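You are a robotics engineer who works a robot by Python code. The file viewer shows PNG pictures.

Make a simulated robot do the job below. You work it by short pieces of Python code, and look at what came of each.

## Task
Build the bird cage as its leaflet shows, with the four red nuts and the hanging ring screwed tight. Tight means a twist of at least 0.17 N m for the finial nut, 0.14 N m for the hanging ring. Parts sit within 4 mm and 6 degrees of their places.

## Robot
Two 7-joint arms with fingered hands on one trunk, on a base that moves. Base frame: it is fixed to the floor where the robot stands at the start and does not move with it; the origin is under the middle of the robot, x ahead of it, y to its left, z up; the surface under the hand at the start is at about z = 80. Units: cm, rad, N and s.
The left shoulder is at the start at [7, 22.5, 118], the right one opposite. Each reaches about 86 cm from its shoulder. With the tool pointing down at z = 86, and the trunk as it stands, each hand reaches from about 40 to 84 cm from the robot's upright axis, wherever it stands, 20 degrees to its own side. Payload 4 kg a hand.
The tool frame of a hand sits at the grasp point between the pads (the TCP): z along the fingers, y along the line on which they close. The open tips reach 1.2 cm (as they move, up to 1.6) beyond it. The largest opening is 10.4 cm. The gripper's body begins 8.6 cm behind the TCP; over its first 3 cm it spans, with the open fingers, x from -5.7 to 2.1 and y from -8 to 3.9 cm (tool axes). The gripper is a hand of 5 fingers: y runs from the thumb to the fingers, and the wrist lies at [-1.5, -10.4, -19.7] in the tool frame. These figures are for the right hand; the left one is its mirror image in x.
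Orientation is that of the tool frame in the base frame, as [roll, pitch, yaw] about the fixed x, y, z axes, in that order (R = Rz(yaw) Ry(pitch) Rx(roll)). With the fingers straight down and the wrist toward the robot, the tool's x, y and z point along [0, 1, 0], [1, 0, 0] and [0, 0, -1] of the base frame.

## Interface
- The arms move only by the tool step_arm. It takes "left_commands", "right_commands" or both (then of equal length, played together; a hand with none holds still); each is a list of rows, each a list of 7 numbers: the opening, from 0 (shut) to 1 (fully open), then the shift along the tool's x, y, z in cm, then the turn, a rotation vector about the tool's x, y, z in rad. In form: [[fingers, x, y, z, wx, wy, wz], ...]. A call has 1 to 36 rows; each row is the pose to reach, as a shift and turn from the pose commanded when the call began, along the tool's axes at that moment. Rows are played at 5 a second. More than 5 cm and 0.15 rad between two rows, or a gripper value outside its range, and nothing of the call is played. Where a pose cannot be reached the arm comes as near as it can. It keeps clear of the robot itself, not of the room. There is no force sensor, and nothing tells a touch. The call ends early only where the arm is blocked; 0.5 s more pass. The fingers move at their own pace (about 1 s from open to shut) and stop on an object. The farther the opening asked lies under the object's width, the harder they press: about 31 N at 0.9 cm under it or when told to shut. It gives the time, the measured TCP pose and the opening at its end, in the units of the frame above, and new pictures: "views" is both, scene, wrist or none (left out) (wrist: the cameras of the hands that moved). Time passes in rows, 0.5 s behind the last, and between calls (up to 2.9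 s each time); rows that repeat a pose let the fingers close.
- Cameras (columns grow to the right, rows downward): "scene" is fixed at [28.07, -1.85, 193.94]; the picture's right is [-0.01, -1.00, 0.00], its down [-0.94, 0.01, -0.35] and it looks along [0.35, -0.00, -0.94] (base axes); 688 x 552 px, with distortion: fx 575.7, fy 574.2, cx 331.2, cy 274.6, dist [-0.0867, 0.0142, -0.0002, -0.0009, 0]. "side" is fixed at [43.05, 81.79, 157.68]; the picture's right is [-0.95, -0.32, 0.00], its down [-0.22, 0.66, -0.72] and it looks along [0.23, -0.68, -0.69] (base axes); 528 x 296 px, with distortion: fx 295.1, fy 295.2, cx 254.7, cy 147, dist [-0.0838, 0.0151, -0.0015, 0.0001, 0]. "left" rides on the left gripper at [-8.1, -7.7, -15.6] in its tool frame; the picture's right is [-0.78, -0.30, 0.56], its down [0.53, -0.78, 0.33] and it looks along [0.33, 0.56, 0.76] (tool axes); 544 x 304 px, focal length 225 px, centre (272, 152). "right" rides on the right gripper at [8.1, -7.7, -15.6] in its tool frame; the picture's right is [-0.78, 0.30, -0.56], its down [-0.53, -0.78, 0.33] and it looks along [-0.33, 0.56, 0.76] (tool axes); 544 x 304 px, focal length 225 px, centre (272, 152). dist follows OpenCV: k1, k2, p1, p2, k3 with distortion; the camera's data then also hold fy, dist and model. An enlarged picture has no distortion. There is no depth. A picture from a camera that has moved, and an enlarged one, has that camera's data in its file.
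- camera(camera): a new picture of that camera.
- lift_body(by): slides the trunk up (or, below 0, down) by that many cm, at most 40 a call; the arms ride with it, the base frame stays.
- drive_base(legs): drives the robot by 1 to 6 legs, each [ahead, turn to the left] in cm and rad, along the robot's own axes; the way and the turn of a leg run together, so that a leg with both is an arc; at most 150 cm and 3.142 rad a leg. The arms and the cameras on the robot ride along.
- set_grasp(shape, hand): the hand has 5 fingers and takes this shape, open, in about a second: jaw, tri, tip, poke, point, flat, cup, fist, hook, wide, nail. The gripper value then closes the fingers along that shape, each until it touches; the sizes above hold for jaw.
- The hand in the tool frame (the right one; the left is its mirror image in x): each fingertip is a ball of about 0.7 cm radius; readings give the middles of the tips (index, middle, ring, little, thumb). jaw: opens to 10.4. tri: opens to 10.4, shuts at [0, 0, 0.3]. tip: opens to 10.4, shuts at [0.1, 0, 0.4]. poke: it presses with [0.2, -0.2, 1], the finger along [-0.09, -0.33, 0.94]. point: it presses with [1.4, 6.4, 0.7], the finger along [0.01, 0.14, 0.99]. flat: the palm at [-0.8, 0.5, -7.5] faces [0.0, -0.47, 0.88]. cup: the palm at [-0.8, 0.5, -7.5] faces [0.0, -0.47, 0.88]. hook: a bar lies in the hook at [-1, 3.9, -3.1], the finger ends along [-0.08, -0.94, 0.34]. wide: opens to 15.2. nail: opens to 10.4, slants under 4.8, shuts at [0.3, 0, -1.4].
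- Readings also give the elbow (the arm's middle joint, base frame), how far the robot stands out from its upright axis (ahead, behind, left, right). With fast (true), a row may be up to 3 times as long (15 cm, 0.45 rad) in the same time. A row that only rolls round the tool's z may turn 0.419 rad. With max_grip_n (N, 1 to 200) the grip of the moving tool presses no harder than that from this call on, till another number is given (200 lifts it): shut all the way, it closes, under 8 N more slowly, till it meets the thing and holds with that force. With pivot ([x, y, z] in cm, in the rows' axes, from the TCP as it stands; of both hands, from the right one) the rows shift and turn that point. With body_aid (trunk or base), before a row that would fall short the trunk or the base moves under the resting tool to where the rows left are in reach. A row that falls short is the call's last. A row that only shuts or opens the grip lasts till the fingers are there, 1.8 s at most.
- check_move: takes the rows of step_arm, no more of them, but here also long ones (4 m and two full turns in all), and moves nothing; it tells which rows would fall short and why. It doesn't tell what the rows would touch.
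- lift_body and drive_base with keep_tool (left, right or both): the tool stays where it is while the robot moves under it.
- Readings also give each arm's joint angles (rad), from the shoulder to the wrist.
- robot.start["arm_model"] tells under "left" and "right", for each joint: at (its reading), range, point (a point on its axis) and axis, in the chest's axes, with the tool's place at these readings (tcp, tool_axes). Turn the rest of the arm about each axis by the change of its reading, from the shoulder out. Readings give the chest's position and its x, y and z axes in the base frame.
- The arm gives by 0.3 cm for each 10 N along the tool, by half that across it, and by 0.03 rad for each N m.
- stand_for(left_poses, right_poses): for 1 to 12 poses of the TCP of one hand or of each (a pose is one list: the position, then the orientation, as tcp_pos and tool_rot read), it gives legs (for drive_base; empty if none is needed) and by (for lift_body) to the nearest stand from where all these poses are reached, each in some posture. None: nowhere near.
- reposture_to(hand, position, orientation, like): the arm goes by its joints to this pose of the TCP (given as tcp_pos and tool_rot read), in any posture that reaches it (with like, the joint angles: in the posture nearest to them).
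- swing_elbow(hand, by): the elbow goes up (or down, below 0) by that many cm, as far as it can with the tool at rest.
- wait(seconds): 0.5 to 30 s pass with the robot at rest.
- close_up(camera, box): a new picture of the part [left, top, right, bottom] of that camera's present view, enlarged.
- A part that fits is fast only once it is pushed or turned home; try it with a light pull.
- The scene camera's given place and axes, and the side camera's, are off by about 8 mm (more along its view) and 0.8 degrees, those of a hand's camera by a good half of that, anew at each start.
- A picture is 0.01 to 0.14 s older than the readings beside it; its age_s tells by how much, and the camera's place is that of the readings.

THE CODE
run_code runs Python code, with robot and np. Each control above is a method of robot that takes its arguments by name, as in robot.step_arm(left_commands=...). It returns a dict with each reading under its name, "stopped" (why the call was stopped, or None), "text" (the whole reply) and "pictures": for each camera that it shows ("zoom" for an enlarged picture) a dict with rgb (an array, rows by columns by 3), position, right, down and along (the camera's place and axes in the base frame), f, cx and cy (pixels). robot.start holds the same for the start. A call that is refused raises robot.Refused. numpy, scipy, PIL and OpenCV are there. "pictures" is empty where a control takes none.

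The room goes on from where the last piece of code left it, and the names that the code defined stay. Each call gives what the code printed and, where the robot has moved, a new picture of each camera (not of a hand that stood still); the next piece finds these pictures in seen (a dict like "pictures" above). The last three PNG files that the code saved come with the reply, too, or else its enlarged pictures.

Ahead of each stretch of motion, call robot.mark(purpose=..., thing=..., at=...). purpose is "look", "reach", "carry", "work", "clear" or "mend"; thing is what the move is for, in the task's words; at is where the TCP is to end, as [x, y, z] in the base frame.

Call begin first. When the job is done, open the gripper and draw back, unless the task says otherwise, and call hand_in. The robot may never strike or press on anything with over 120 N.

Request:
begin()

```text
The code runs in /workdir/runs/start0.
time_s: 0.0
left_tcp_pos: [52.78, 30.81, 111.86]
left_tool_rot: [3.141, -0.001, 1.572]
left_opening: 10.38
left_shape: jaw
left_fingertips: [[-0.62, 5.77, 0.29], [1.07, 5.92, 0.41], [2.86, 5.99, 0.07], [4.33, 5.67, -1.84], [0.14, -5.87, 0.21]]
left_joint angles: [1.112, 0.929, -0.489, 1.958, 1.059, -1.833, 0.621]
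left_elbow: [26.27, 48.45, 110.46]
right_tcp_pos: [56.1, -19.54, 114.34]
right_tool_rot: [3.141, 0.001, 1.571]
right_opening: 10.34
right_shape: jaw
right_fingertips: [[0.64, 5.81, 0.31], [-1.07, 5.9, 0.41], [-2.81, 5.89, -0.02], [-4.28, 5.71, -1.78], [-0.08, -5.91, 0.27]]
right_joint angles: [1.518, 0.754, -0.976, 1.843, -2.028, 1.761, -2.246]
right_elbow: [32.2, -44.15, 117.93]
trunk travel left (down, up): [-67.5, 26.5]
robot x, y, heading: [-0.18, 0.05, 0.001]
stands out: [63.7, 27.0, 56.5, 51.8]
chest position: [0.01, 0.09, 118.0]
chest axes: [[1.0, 0.0, -0.0002], [0.0, 1.0, 0.0], [0.0002, 0.0, 1.0]]
at 0 s; pictures: scene, right, left, side
```

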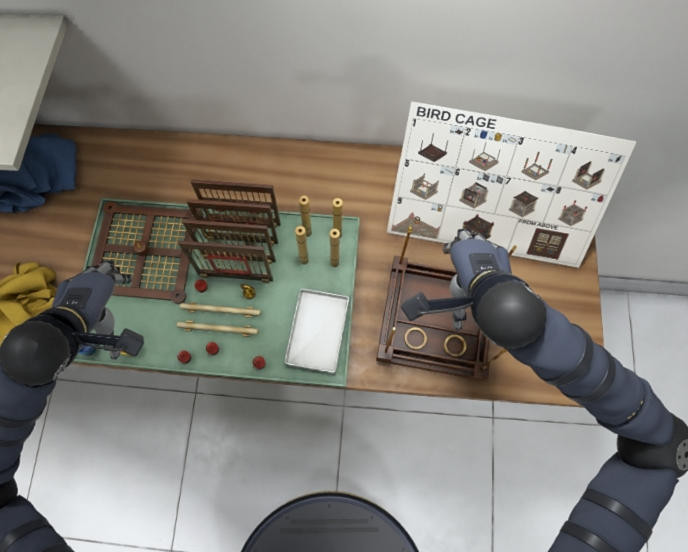

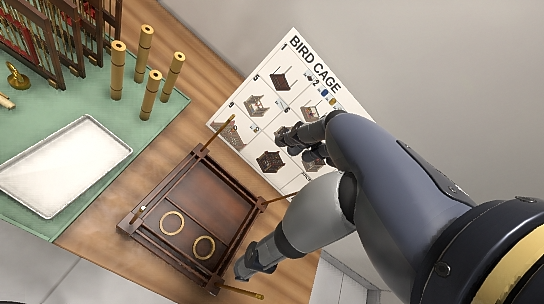

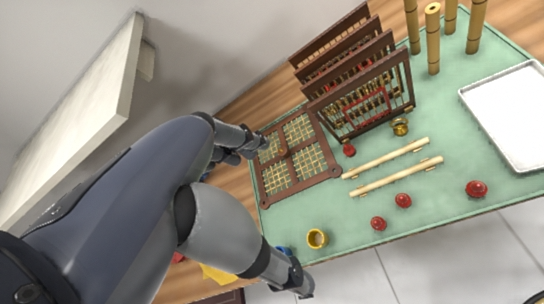

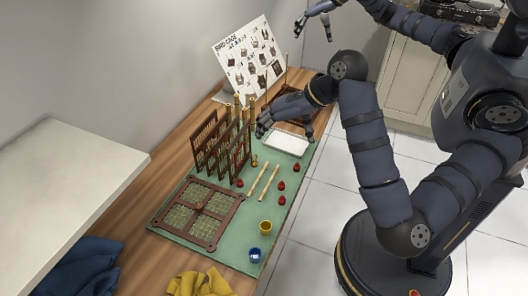

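```python
from PIL import Image
import cv2
def save(p,name):
    Image.fromarray(p['rgb'] if isinstance(p,dict) else p).save(name)
def zoom(cam,box,name=None):
    r=robot.close_up(camera=cam,box=box)
    p=r['pictures']['zoom']
    if name: save(p,name)
    return p
print(robot.start.keys())
z1=zoom('scene',[385,95,640,275],'z1.png')
print({k:v for k,v in z1.items() if k!='rgb'}, z1['rgb'].shape)
z2=zoom('scene',[395,110,520,210],'z2.png')
z3=zoom('scene',[505,125,630,225],'z3.png')
```

```text
dict_keys(['stopped', 'text', 'time_s', 'left_tcp_pos', 'left_tool_rot', 'left_opening', 'left_shape', 'left_fingertips', 'left_joint angles', 'left_elbow', 'right_tcp_pos', 'right_tool_rot', 'right_opening', 'right_shape', 'right_fingertips', 'right_joint angles', 'right_elbow', 'trunk travel left (down, up)', 'robot x, y, heading', 'stands out', 'chest position', 'chest axes', 'pictures', 'arm_model'])
{'position': array([ 28.07,  -1.85, 193.94]), 'right': array([-0.0121, -0.9999,  0.    ]), 'down': array([-0.9369,  0.0113, -0.3495]), 'along': array([ 0.3495, -0.0042, -0.9369]), 'f': 1488.4, 'cx': -139.2, 'cy': 514.2, 'age_s': 0.079} (548, 688, 3)
at 0 s; pictures: z1.png, z2.png, z3.png
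```

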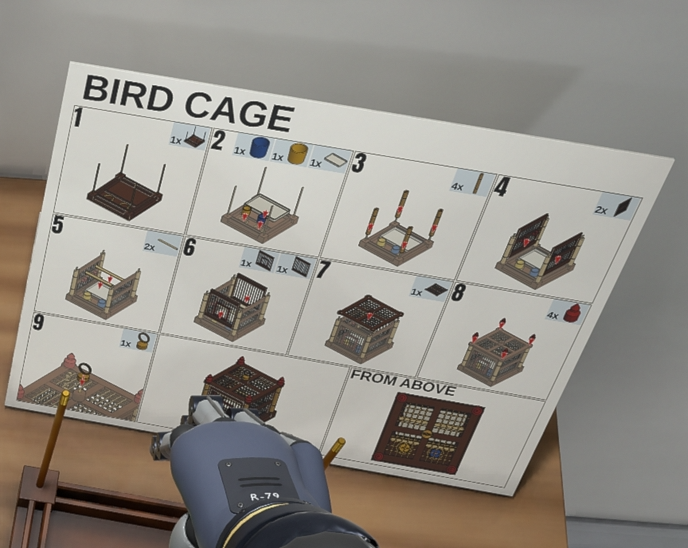

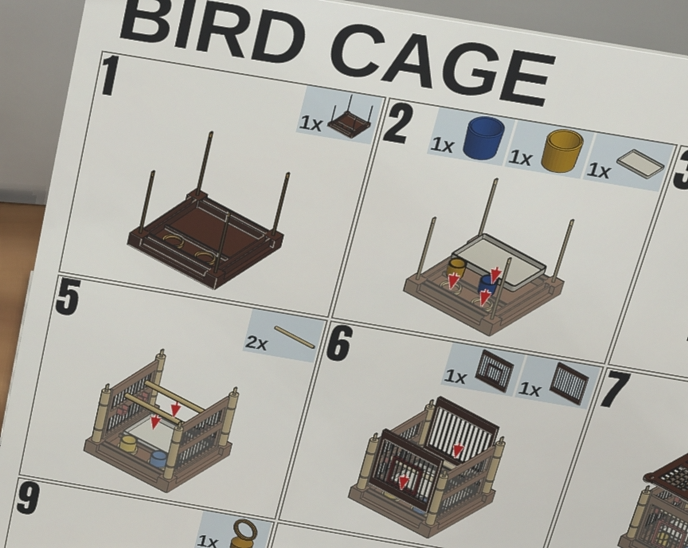

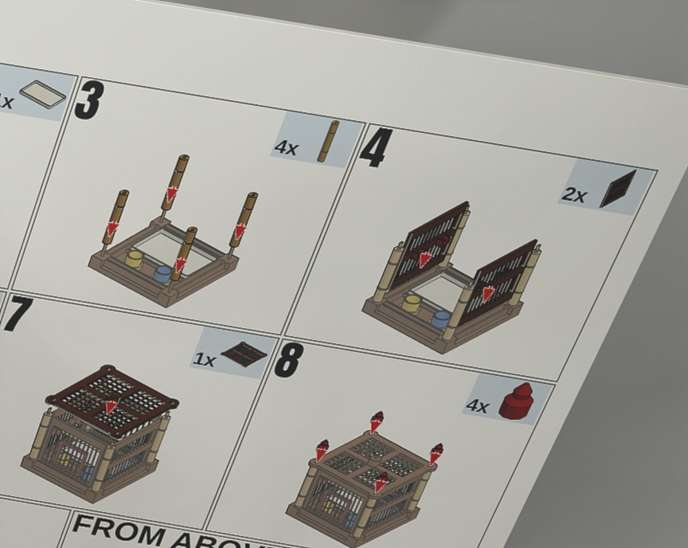

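```python
def cz(cam,x,y,w,name=None):
    return zoom(cam,[x-w/2,y-w*0.4,x+w/2,y+w*0.4],name)
a=cz('scene',433,150,60,'z1.png')
b=cz('scene',485,152,60,'z2.png')
c=cz('scene',589,172,60,'z3.png')
```

```text
at 0 s; pictures: z1.png, z2.png, z3.png
```

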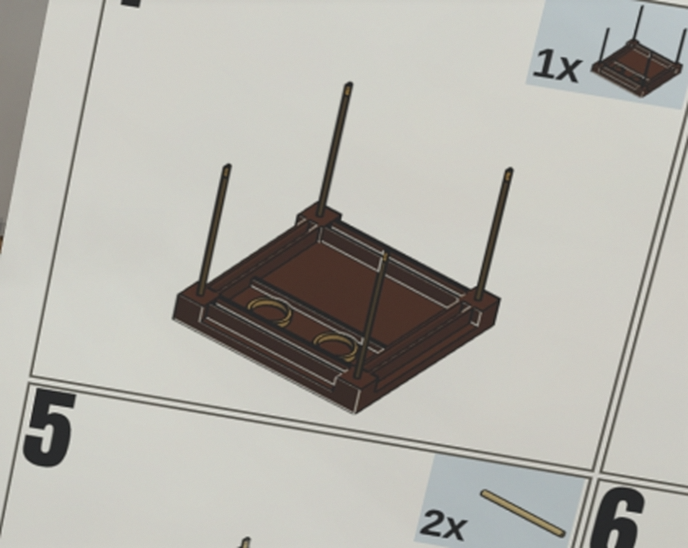

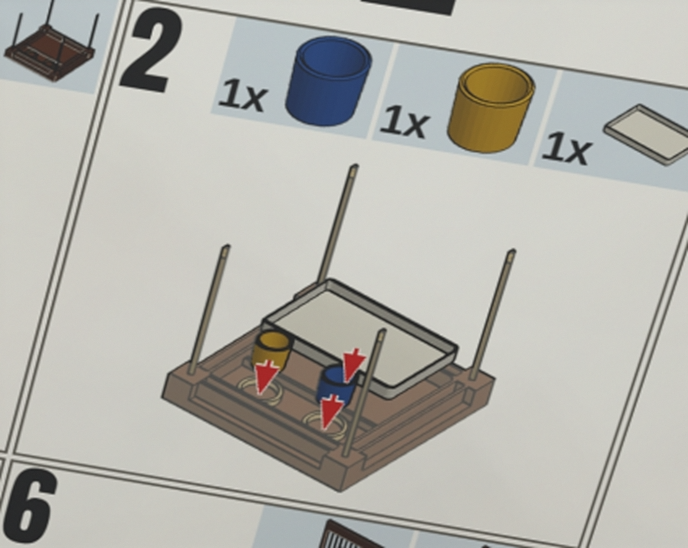

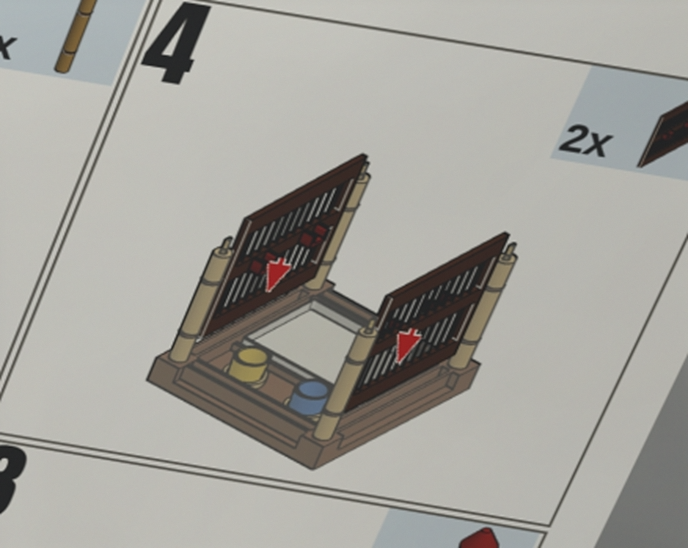

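```python
a=cz('scene',425,186,60,'z1.png')
b=cz('scene',476,190,60,'z2.png')
c=cz('scene',547,240,64,'z3.png')
```

```text
at 0 s; pictures: z1.png, z2.png, z3.png
```

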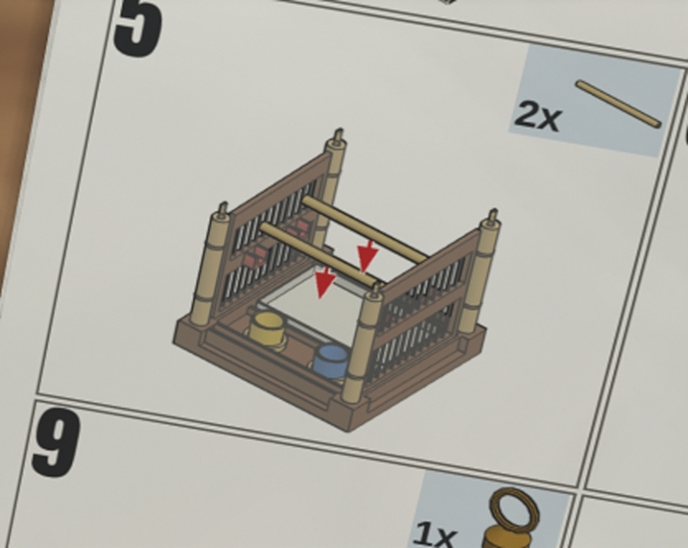

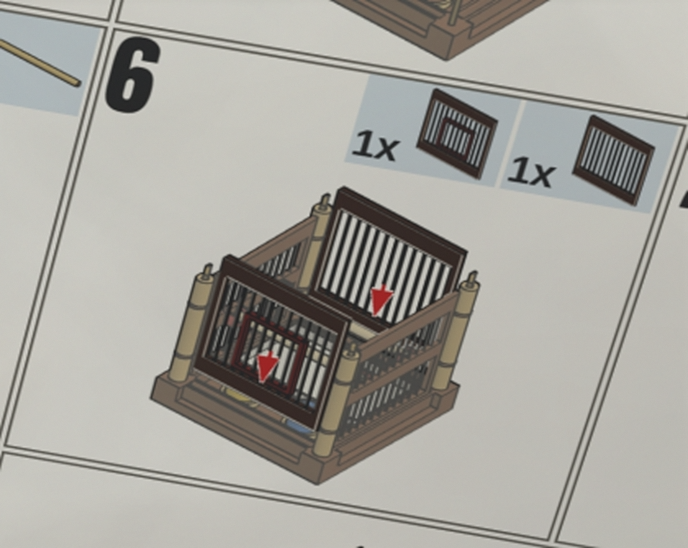

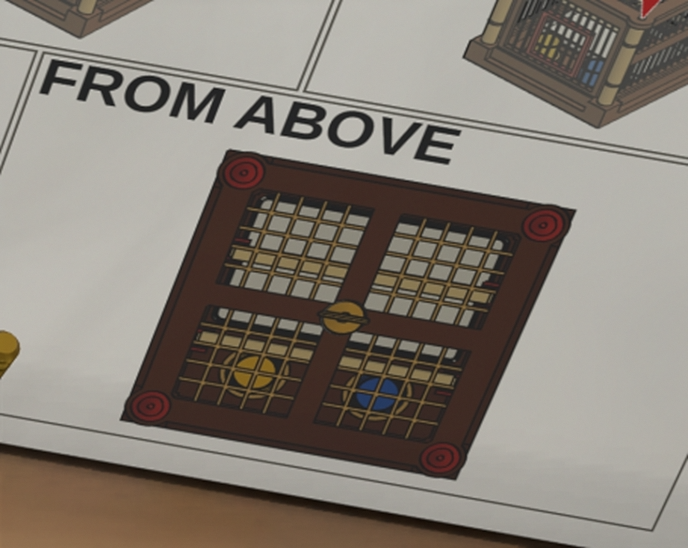

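```python
a=cz('scene',420,218,60,'z1.png')
b=cz('scene',478,222,60,'z2.png')
c=cz('scene',548,206,100,'z3.png')
```

```text
at 0 s; pictures: z1.png, z2.png, z3.png
```

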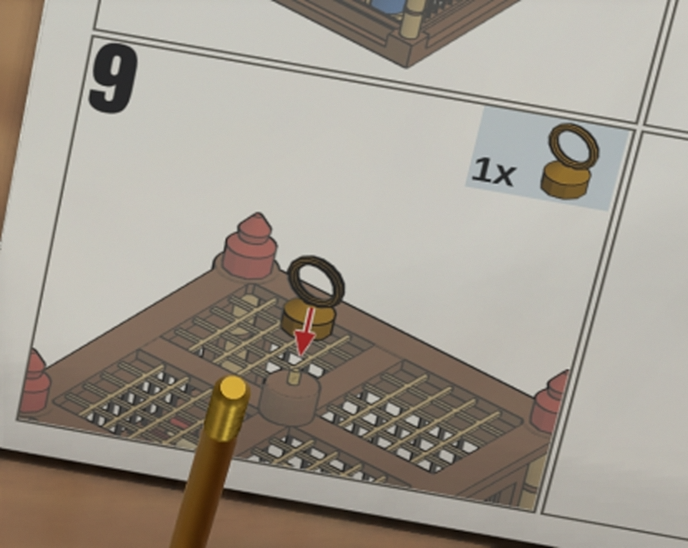

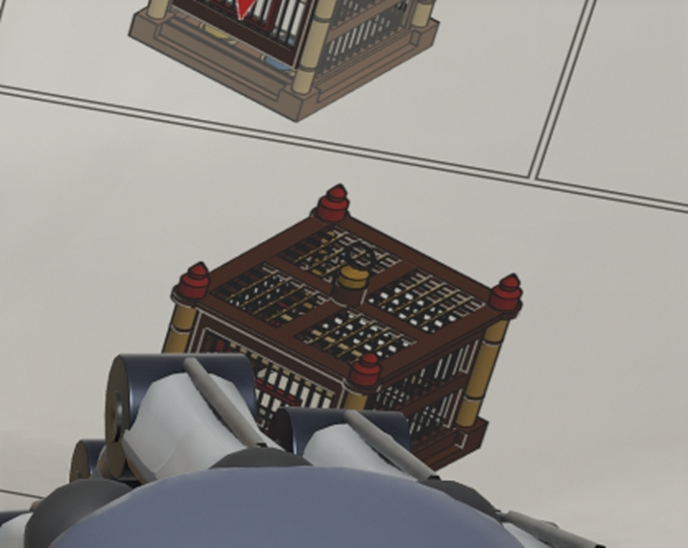

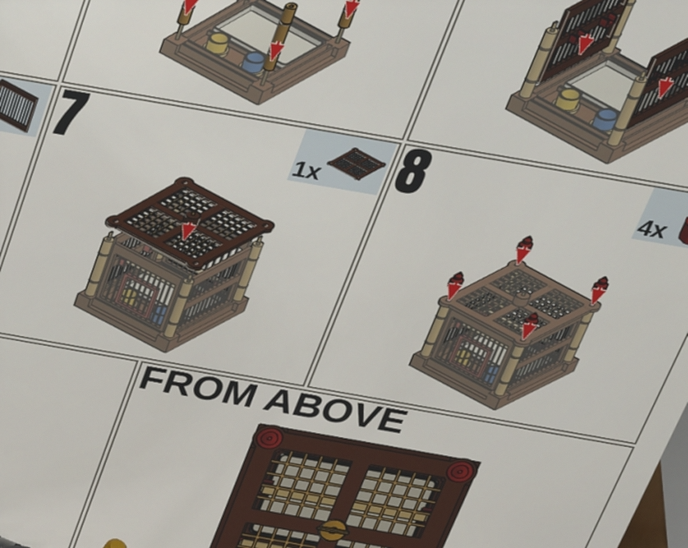

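```python
a=cz('scene',445,305,190,'z1.png')
b=cz('scene',265,250,190,'z2.png')
c=cz('scene',180,290,220,'z3.png')
```

```text
at 0 s; pictures: z1.png, z2.png, z3.png
```

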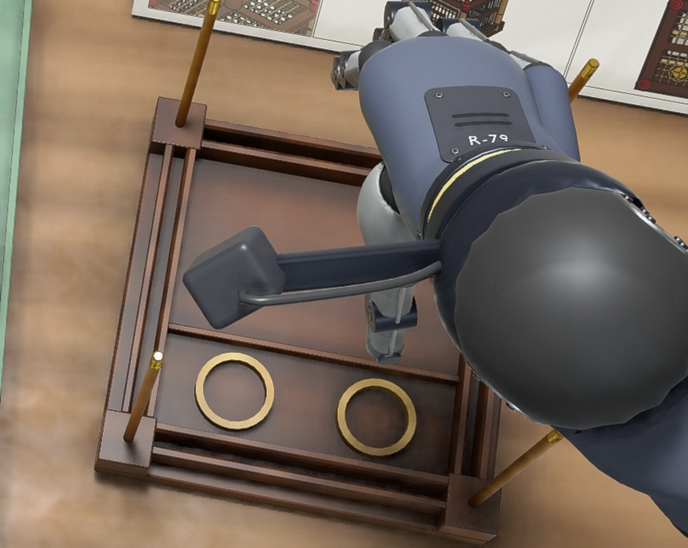

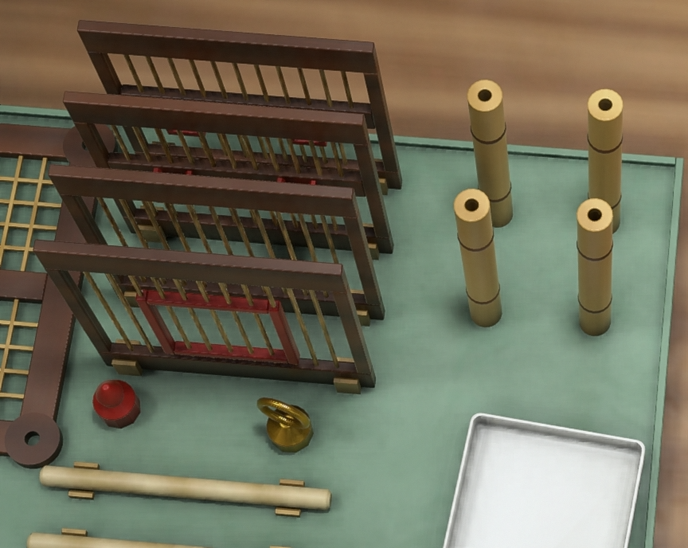

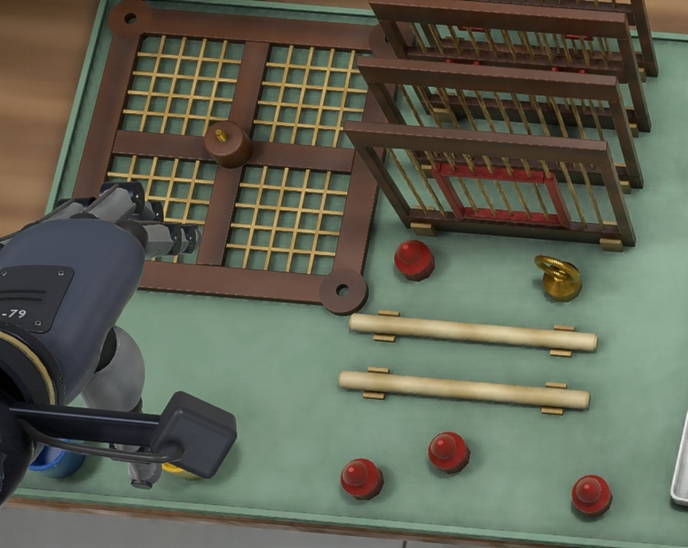

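```python
a=cz('side',225,145,100,'z1.png')
b=cz('side',225,215,160,'z2.png')
c=cz('side',280,110,120,'z3.png')
print(robot.start['arm_model'])
```

```text
{'left': {'at': [1.11247, 0.92834, -0.48939, 1.95774, 1.05976, -1.83225, 0.62204], 'range': [[-1.15192, 2.96706], [-0.40143, 2.56563], [-2.56563, 2.56563], [0.03491, 2.51327], [-2.86234, 2.86234], [-2.00713, 2.00713], [-3.00197, 3.00197]], 'point': [[6.98, 15.49, 0.01], [6.98, 22.49, 0.01], [12.3, 30.42, -2.61], [26.16, 48.35, -7.48], [32.38, 44.04, -0.77], [42.32, 32.17, 13.54], [45.63, 32.17, 9.15]], 'axis': [[0.0, -1.0, 0.0], [0.4423, 0.0, 0.8969], [-0.5373, -0.8007, 0.265], [0.4259, -0.5288, -0.7342], [-0.4713, 0.563, -0.6789], [-0.4654, -0.8126, -0.3508], [-0.6019, 0.0, 0.7986]], 'slides': [False, False, False, False, False, False, False], 'tcp': [52.77, 30.67, -6.18], 'tool_axes': [[0.0, 1.0, 0.0001], [1.0, 0.0, 0.0001], [0.0001, 0.0001, -1.0]]}, 'right': {'at': [1.51809, 0.75311, -0.97599, 1.84324, -2.02895, 1.76051, -2.24694], 'range': [[-1.15192, 2.96706], [-0.40143, 2.56563], [-2.56563, 2.56563], [0.03491, 2.51327], [-2.86234, 2.86234], [-2.00713, 2.00713], [-3.00197, 3.00197]], 'point': [[6.98, -15.51, 0.01], [6.98, -22.51, 0.01], [14.19, -29.28, -0.37], [32.21, -43.87, -0.2], [37.67, -37.26, 5.18], [45.62, -21.11, 16.15], [48.93, -21.11, 11.76]], 'axis': [[0.0, -1.0, 0.0], [-0.0525, 0.0, -0.9986], [0.7285, -0.6839, -0.0384], [-0.3392, -0.4088, 0.8472], [0.3771, 0.766, 0.5206], [-0.623, 0.6257, -0.4695], [0.6019, 0.0001, -0.7985]], 'slides': [False, False, False, False, False, False, False], 'tcp': [56.07, -19.61, -3.57], 'tool_axes': [[-0.0001, 1.0, 0.0001], [1.0, 0.0001, 0.0002], [0.0002, 0.0001, -1.0]]}}
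at 0 s; pictures: z1.png, z2.png, z3.png
```

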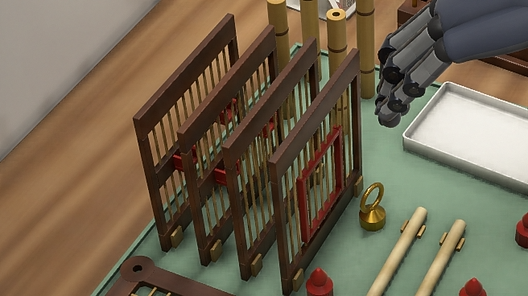

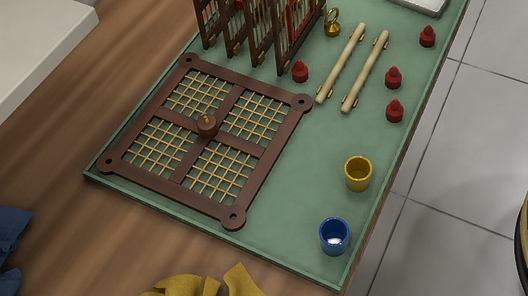

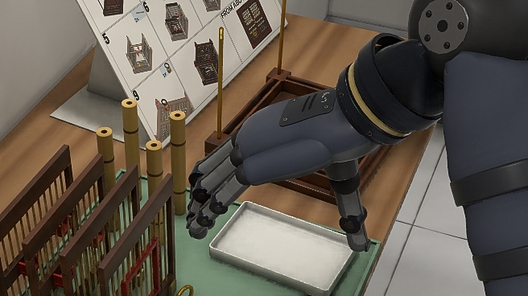

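```python
a=cz('right',190,215,190,'z1.png')
b=cz('left',355,85,160,'z2.png')
c=cz('right',60,50,130,'z3.png')
```

```text
Traceback (most recent call last):
  File "code7", line 4, in <module>
    c=cz('right',60,50,130,'z3.png')
  File "code2", line 3, in cz
    return zoom(cam,[x-w/2,y-w*0.4,x+w/2,y+w*0.4],name)
  File "code1", line 7, in zoom
    r=robot.close_up(camera=cam,box=box)
Refused: -5.0 is not a number from 0 to 544
at 0 s; pictures: z1.png, z2.png
```

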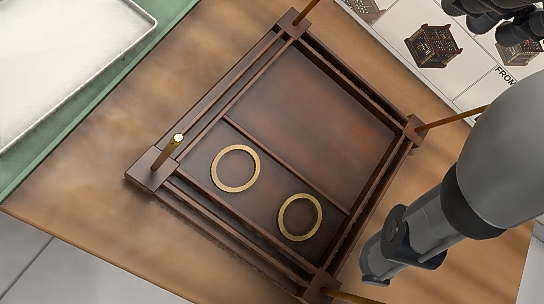

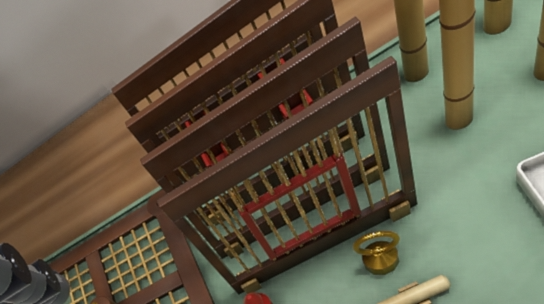

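```python
import pickle, os, json
from scipy.spatial.transform import Rotation as Rot
SZ={'scene':(688,552),'side':(528,296),'left':(544,304),'right':(544,304)}
def cz(cam,x,y,w,name=None):
    W,H=SZ[cam]; h=w*H/W
    x=min(max(x,w/2),W-w/2); y=min(max(y,h/2),H-h/2)
    return zoom(cam,[x-w/2,y-h/2,x+w/2,y+h/2],name)
def up(p,s=2,name=None,box=None):
    im=p['rgb'] if isinstance(p,dict) else p
    if box: im=im[box[1]:box[3],box[0]:box[2]]
    im=cv2.resize(im,None,fx=s,fy=s,interpolation=cv2.INTER_CUBIC)
    if name: save(im,name)
    return im
for k,v in robot.start['pictures'].items(): print(k,{a:b for a,b in v.items() if a!='rgb'})
a=cz('scene',232,225,114); up(a,2,'z1.png')
b=cz('side',222,150,88); up(b,2.5,'z2.png')
c=cz('right',55,35,110); up(c,2.5,'z3.png')
print({k:v for k,v in a.items() if k!='rgb'})
```

```text
scene {'position': array([ 28.07,  -1.85, 193.94]), 'right': array([-0.0121, -0.9999,  0.    ]), 'down': array([-0.9369,  0.0113, -0.3495]), 'along': array([ 0.3495, -0.0042, -0.9369]), 'f': 575.7, 'cx': 331.2, 'cy': 274.6, 'fy': 574.2, 'dist': array([-0.0867,  0.0142, -0.0002, -0.0009,  0.    ]), 'model': 'radial', 'age_s': 0.079}
right {'position': array([ 48.19, -11.38, 129.95]), 'right': array([ 0.2966, -0.7764,  0.5561]), 'down': array([-0.7762, -0.5352, -0.3331]), 'along': array([ 0.5562, -0.3329, -0.7614]), 'f': 225.4, 'cx': 272.0, 'cy': 152.0, 'age_s': 0.075}
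left {'position': array([ 45.01,  22.62, 127.36]), 'right': array([-0.296 , -0.7759, -0.557 ]), 'down': array([-0.777 ,  0.5348, -0.3321]), 'along': array([ 0.5555,  0.3345, -0.7613]), 'f': 225.4, 'cx': 272.0, 'cy': 152.0, 'age_s': 0.095}
side {'position': array([ 43.05,  81.79, 157.68]), 'right': array([-0.9467, -0.322 ,  0.    ]), 'down': array([-0.2235,  0.657 , -0.72  ]), 'along': array([ 0.2319, -0.6817, -0.694 ]), 'f': 295.1, 'cx': 254.7, 'cy': 147.0, 'fy': 295.2, 'dist': array([-0.0838,  0.0151, -0.0015,  0.0001,  0.    ]), 'model': 'radial', 'age_s': 0.066}
{'position': array([ 28.07,  -1.85, 193.94]), 'right': array([-0.0121, -0.9999,  0.    ]), 'down': array([-0.9369,  0.0113, -0.3495]), 'along': array([ 0.3495, -0.0042, -0.9369]), 'f': 3413.2, 'cx': 935.6, 'cy': 570.8, 'age_s': 0.079}
at 0 s; pictures: z1.png, z2.png, z3.png
```

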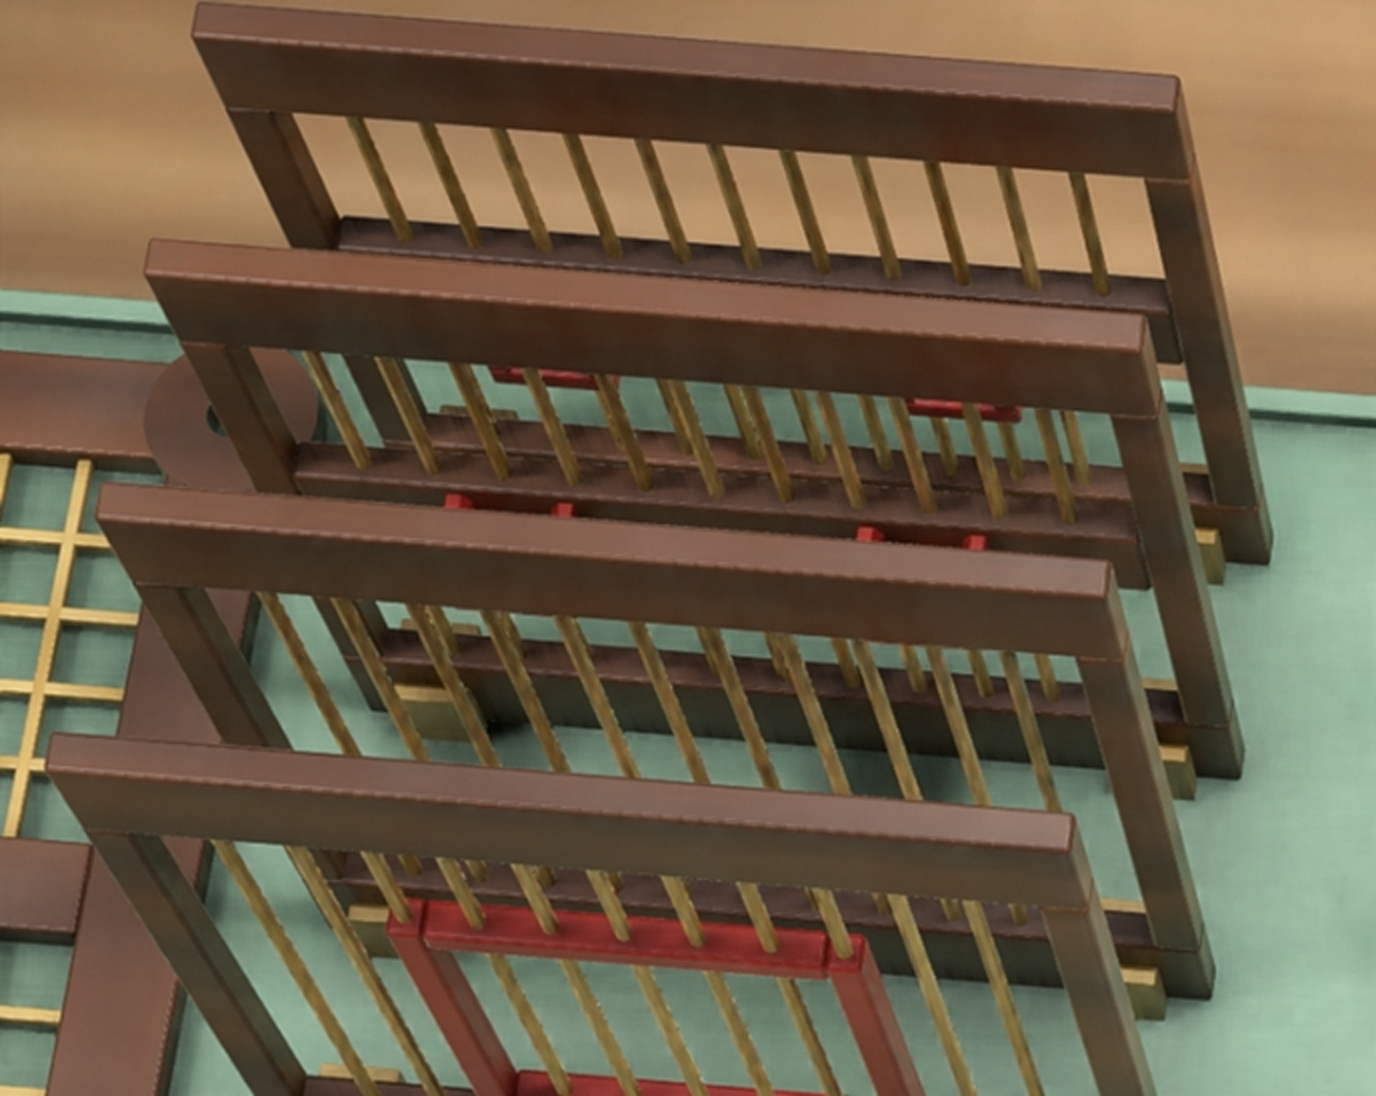

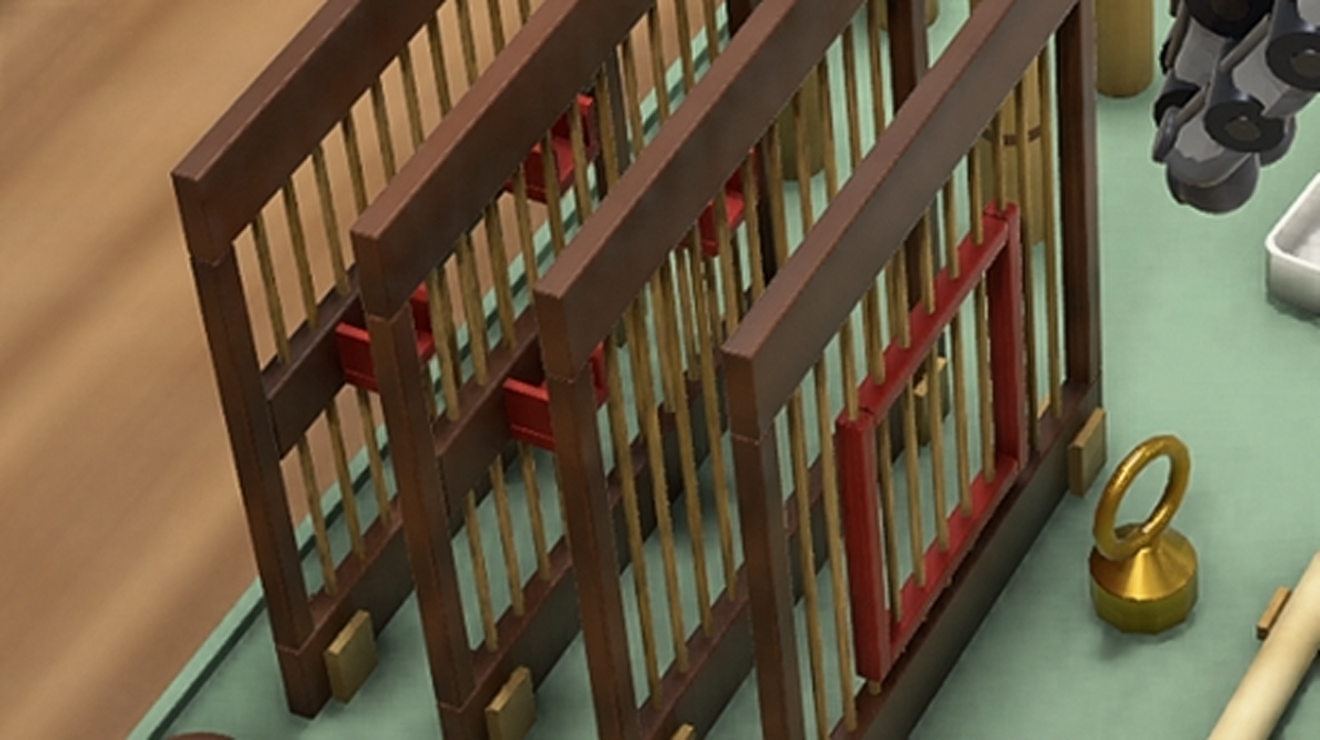

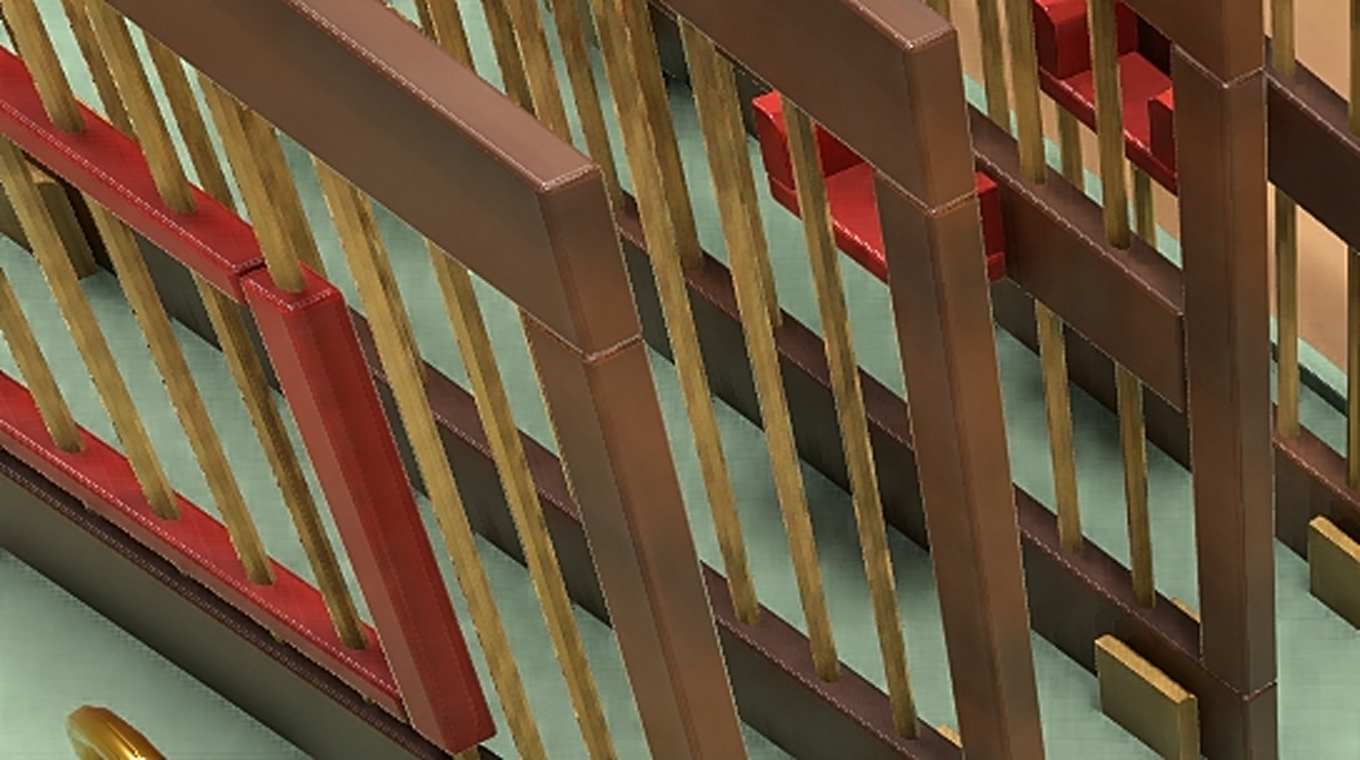

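```python
P={}
def shot(key,cam,x,y,w,s=None,name=None):
    p=cz(cam,x,y,w); P[key]=p
    if name:
        if s is None: s=2
        up(p,s,name)
    return p
shot('s_bl',  'scene',415,340,114,2,'z1.png')
shot('s_bf','scene',420,262,114,2,'z2.png')
shot('s_br','scene',480,345,114,2,'z3.png')
```

```text
at 0 s; pictures: z1.png, z2.png, z3.png
```

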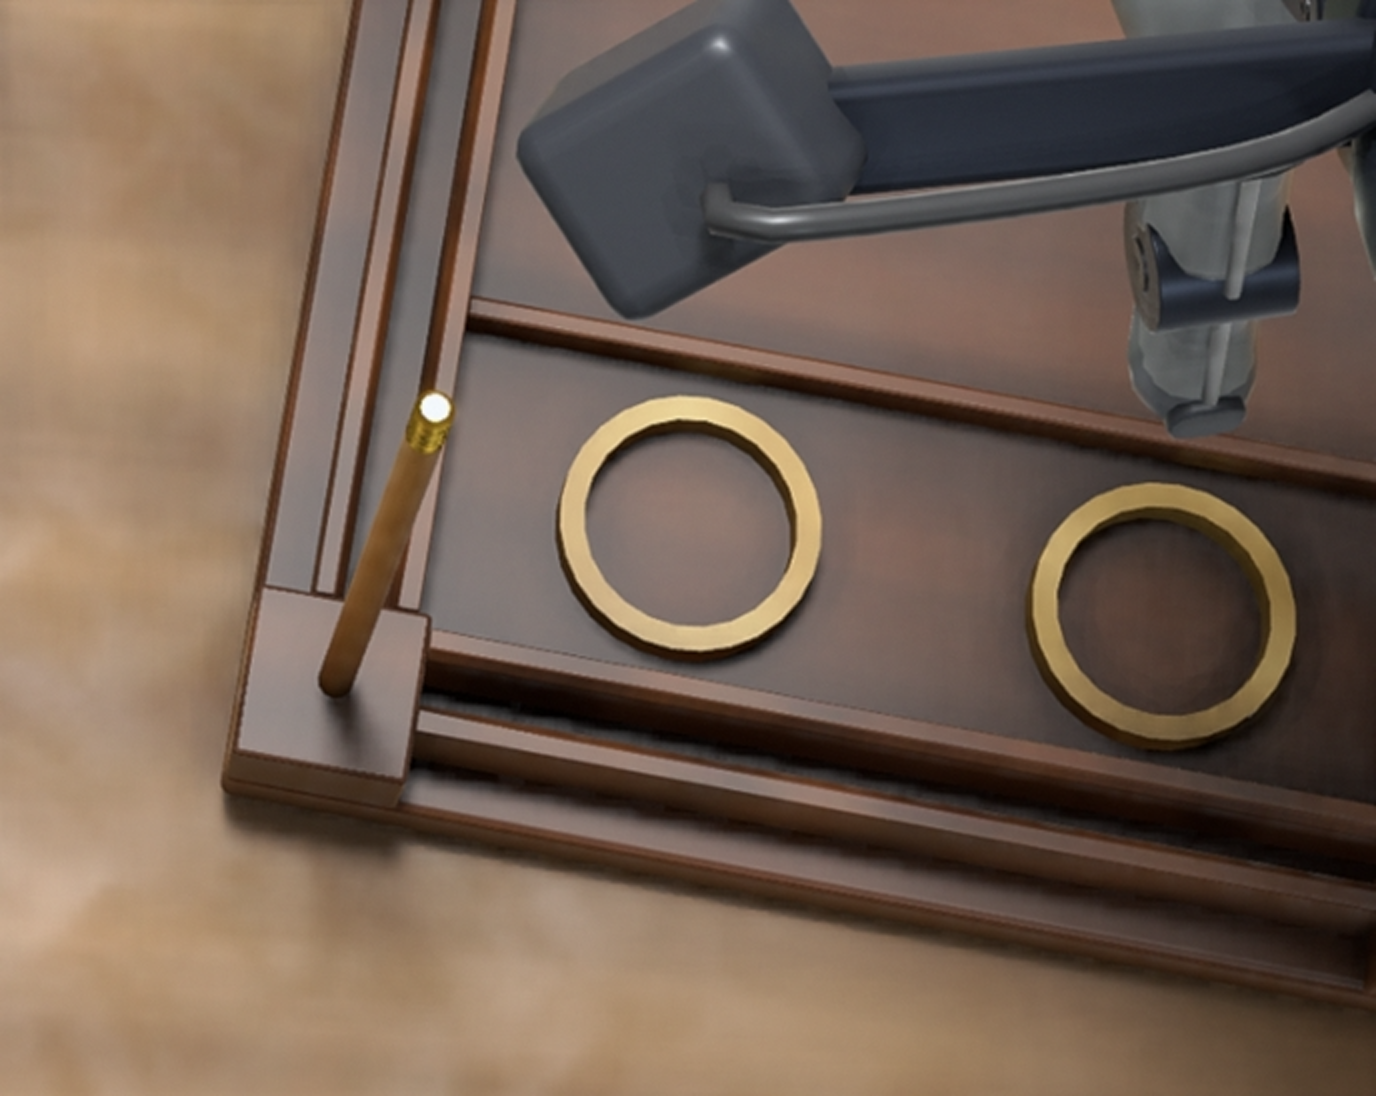

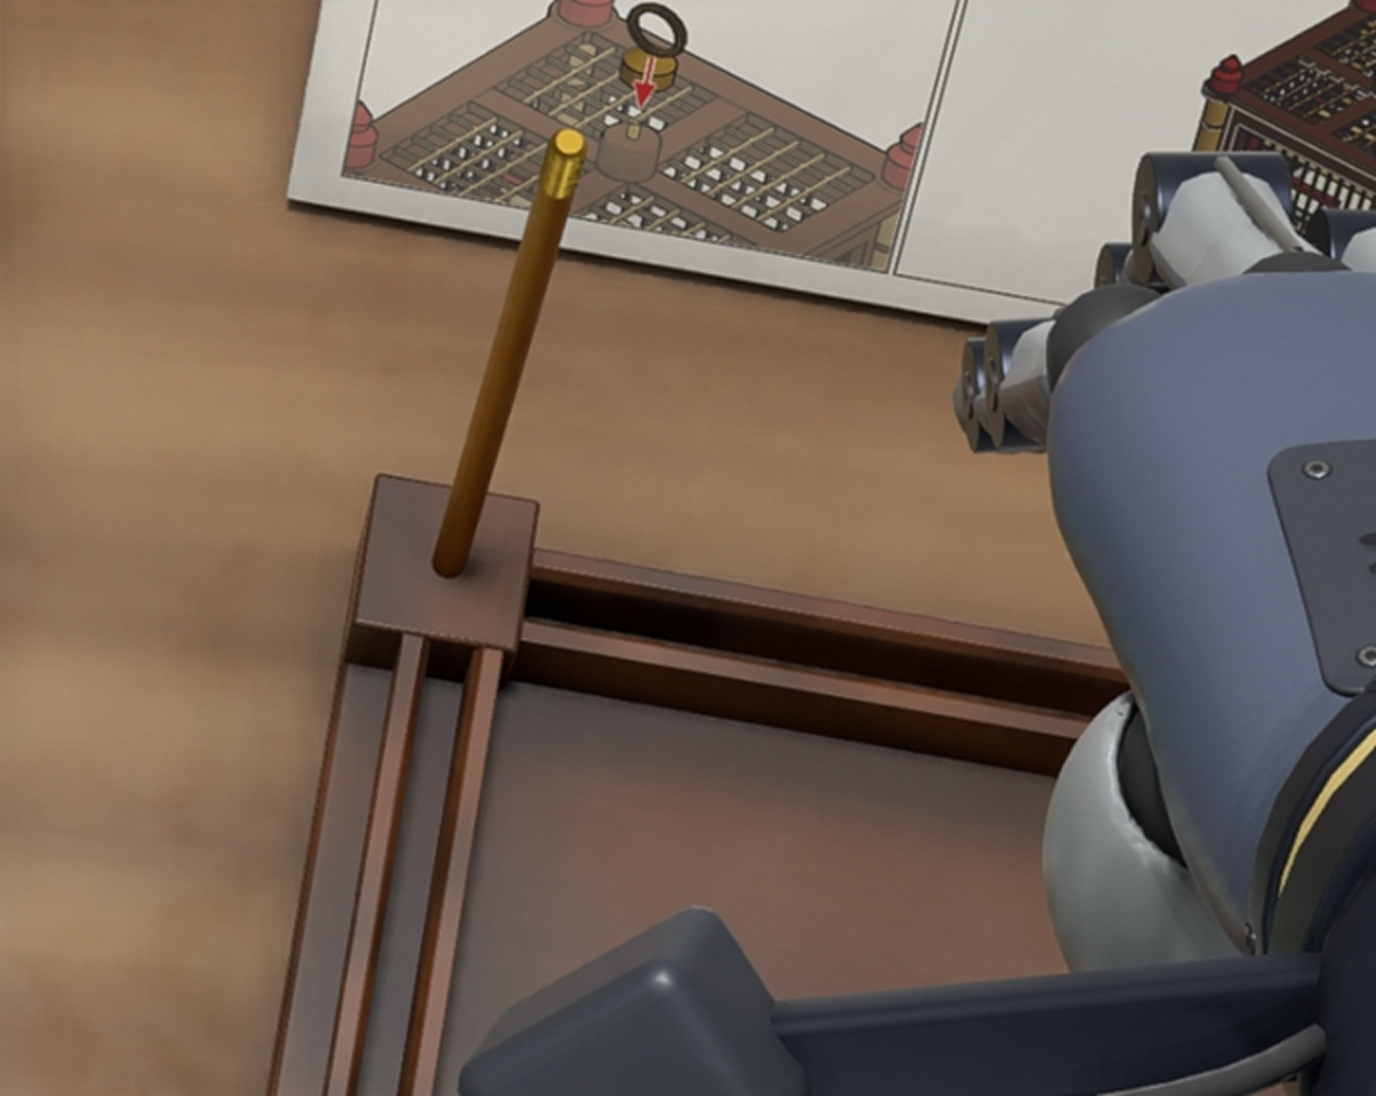

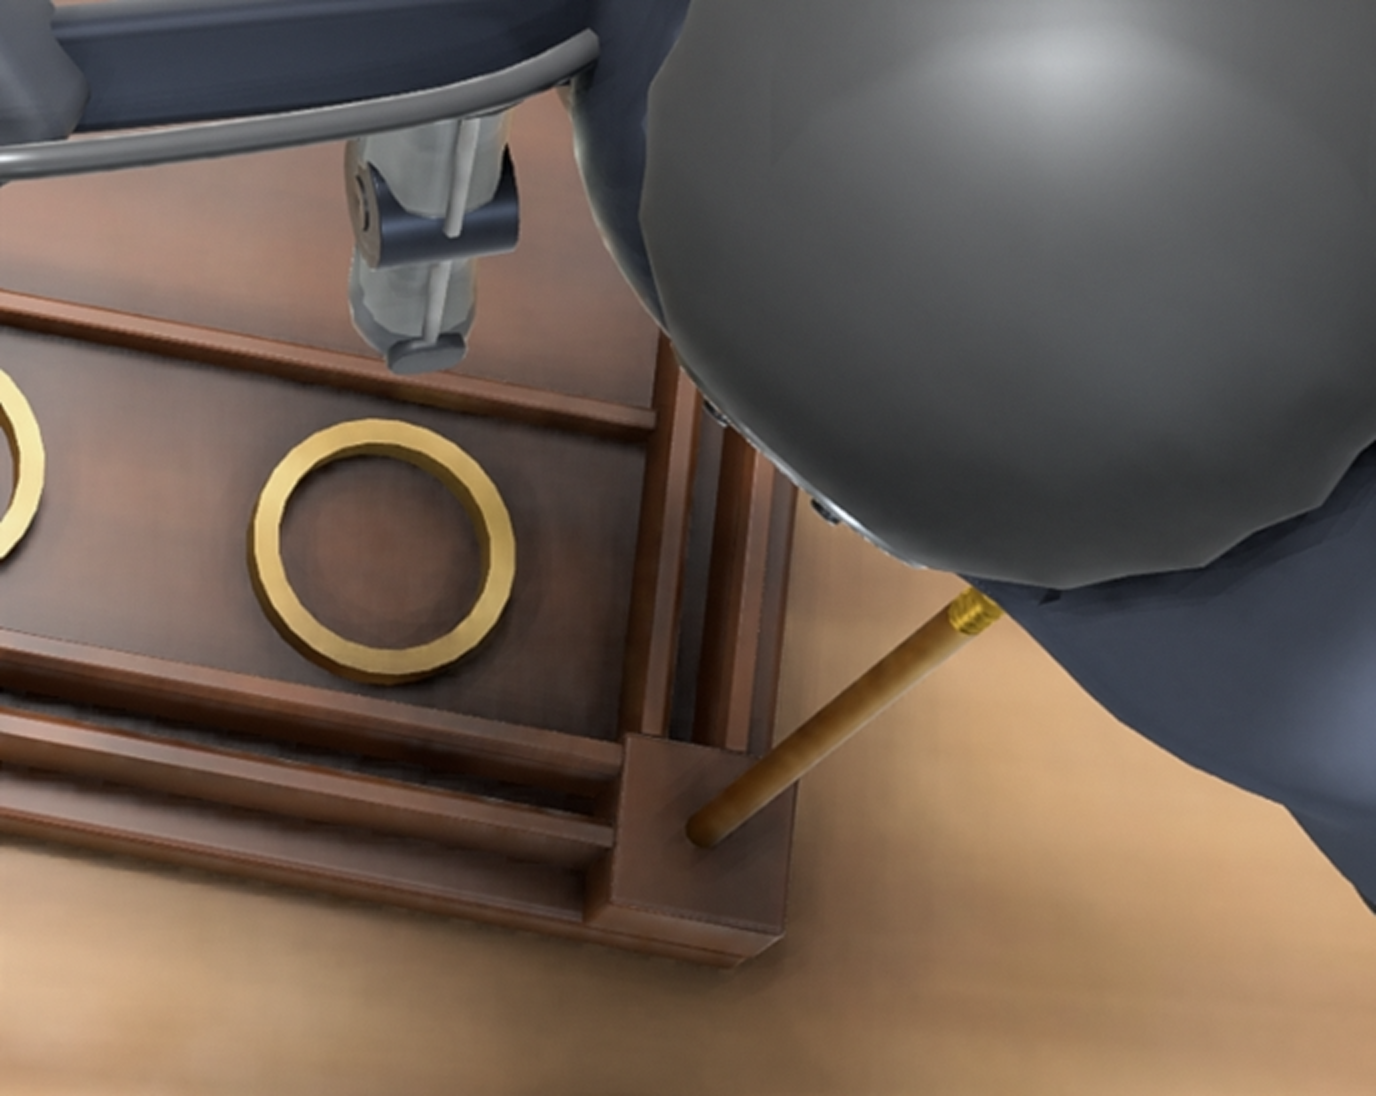

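```python
shot('r_b1','right',155,222,100,2.5,'z1.png')
shot('r_b2','right',215,138,100,2.5,'z2.png')
shot('r_b3','right',230,275,100,2.5,'z3.png')
```

```text
at 0 s; pictures: z1.png, z2.png, z3.png
```

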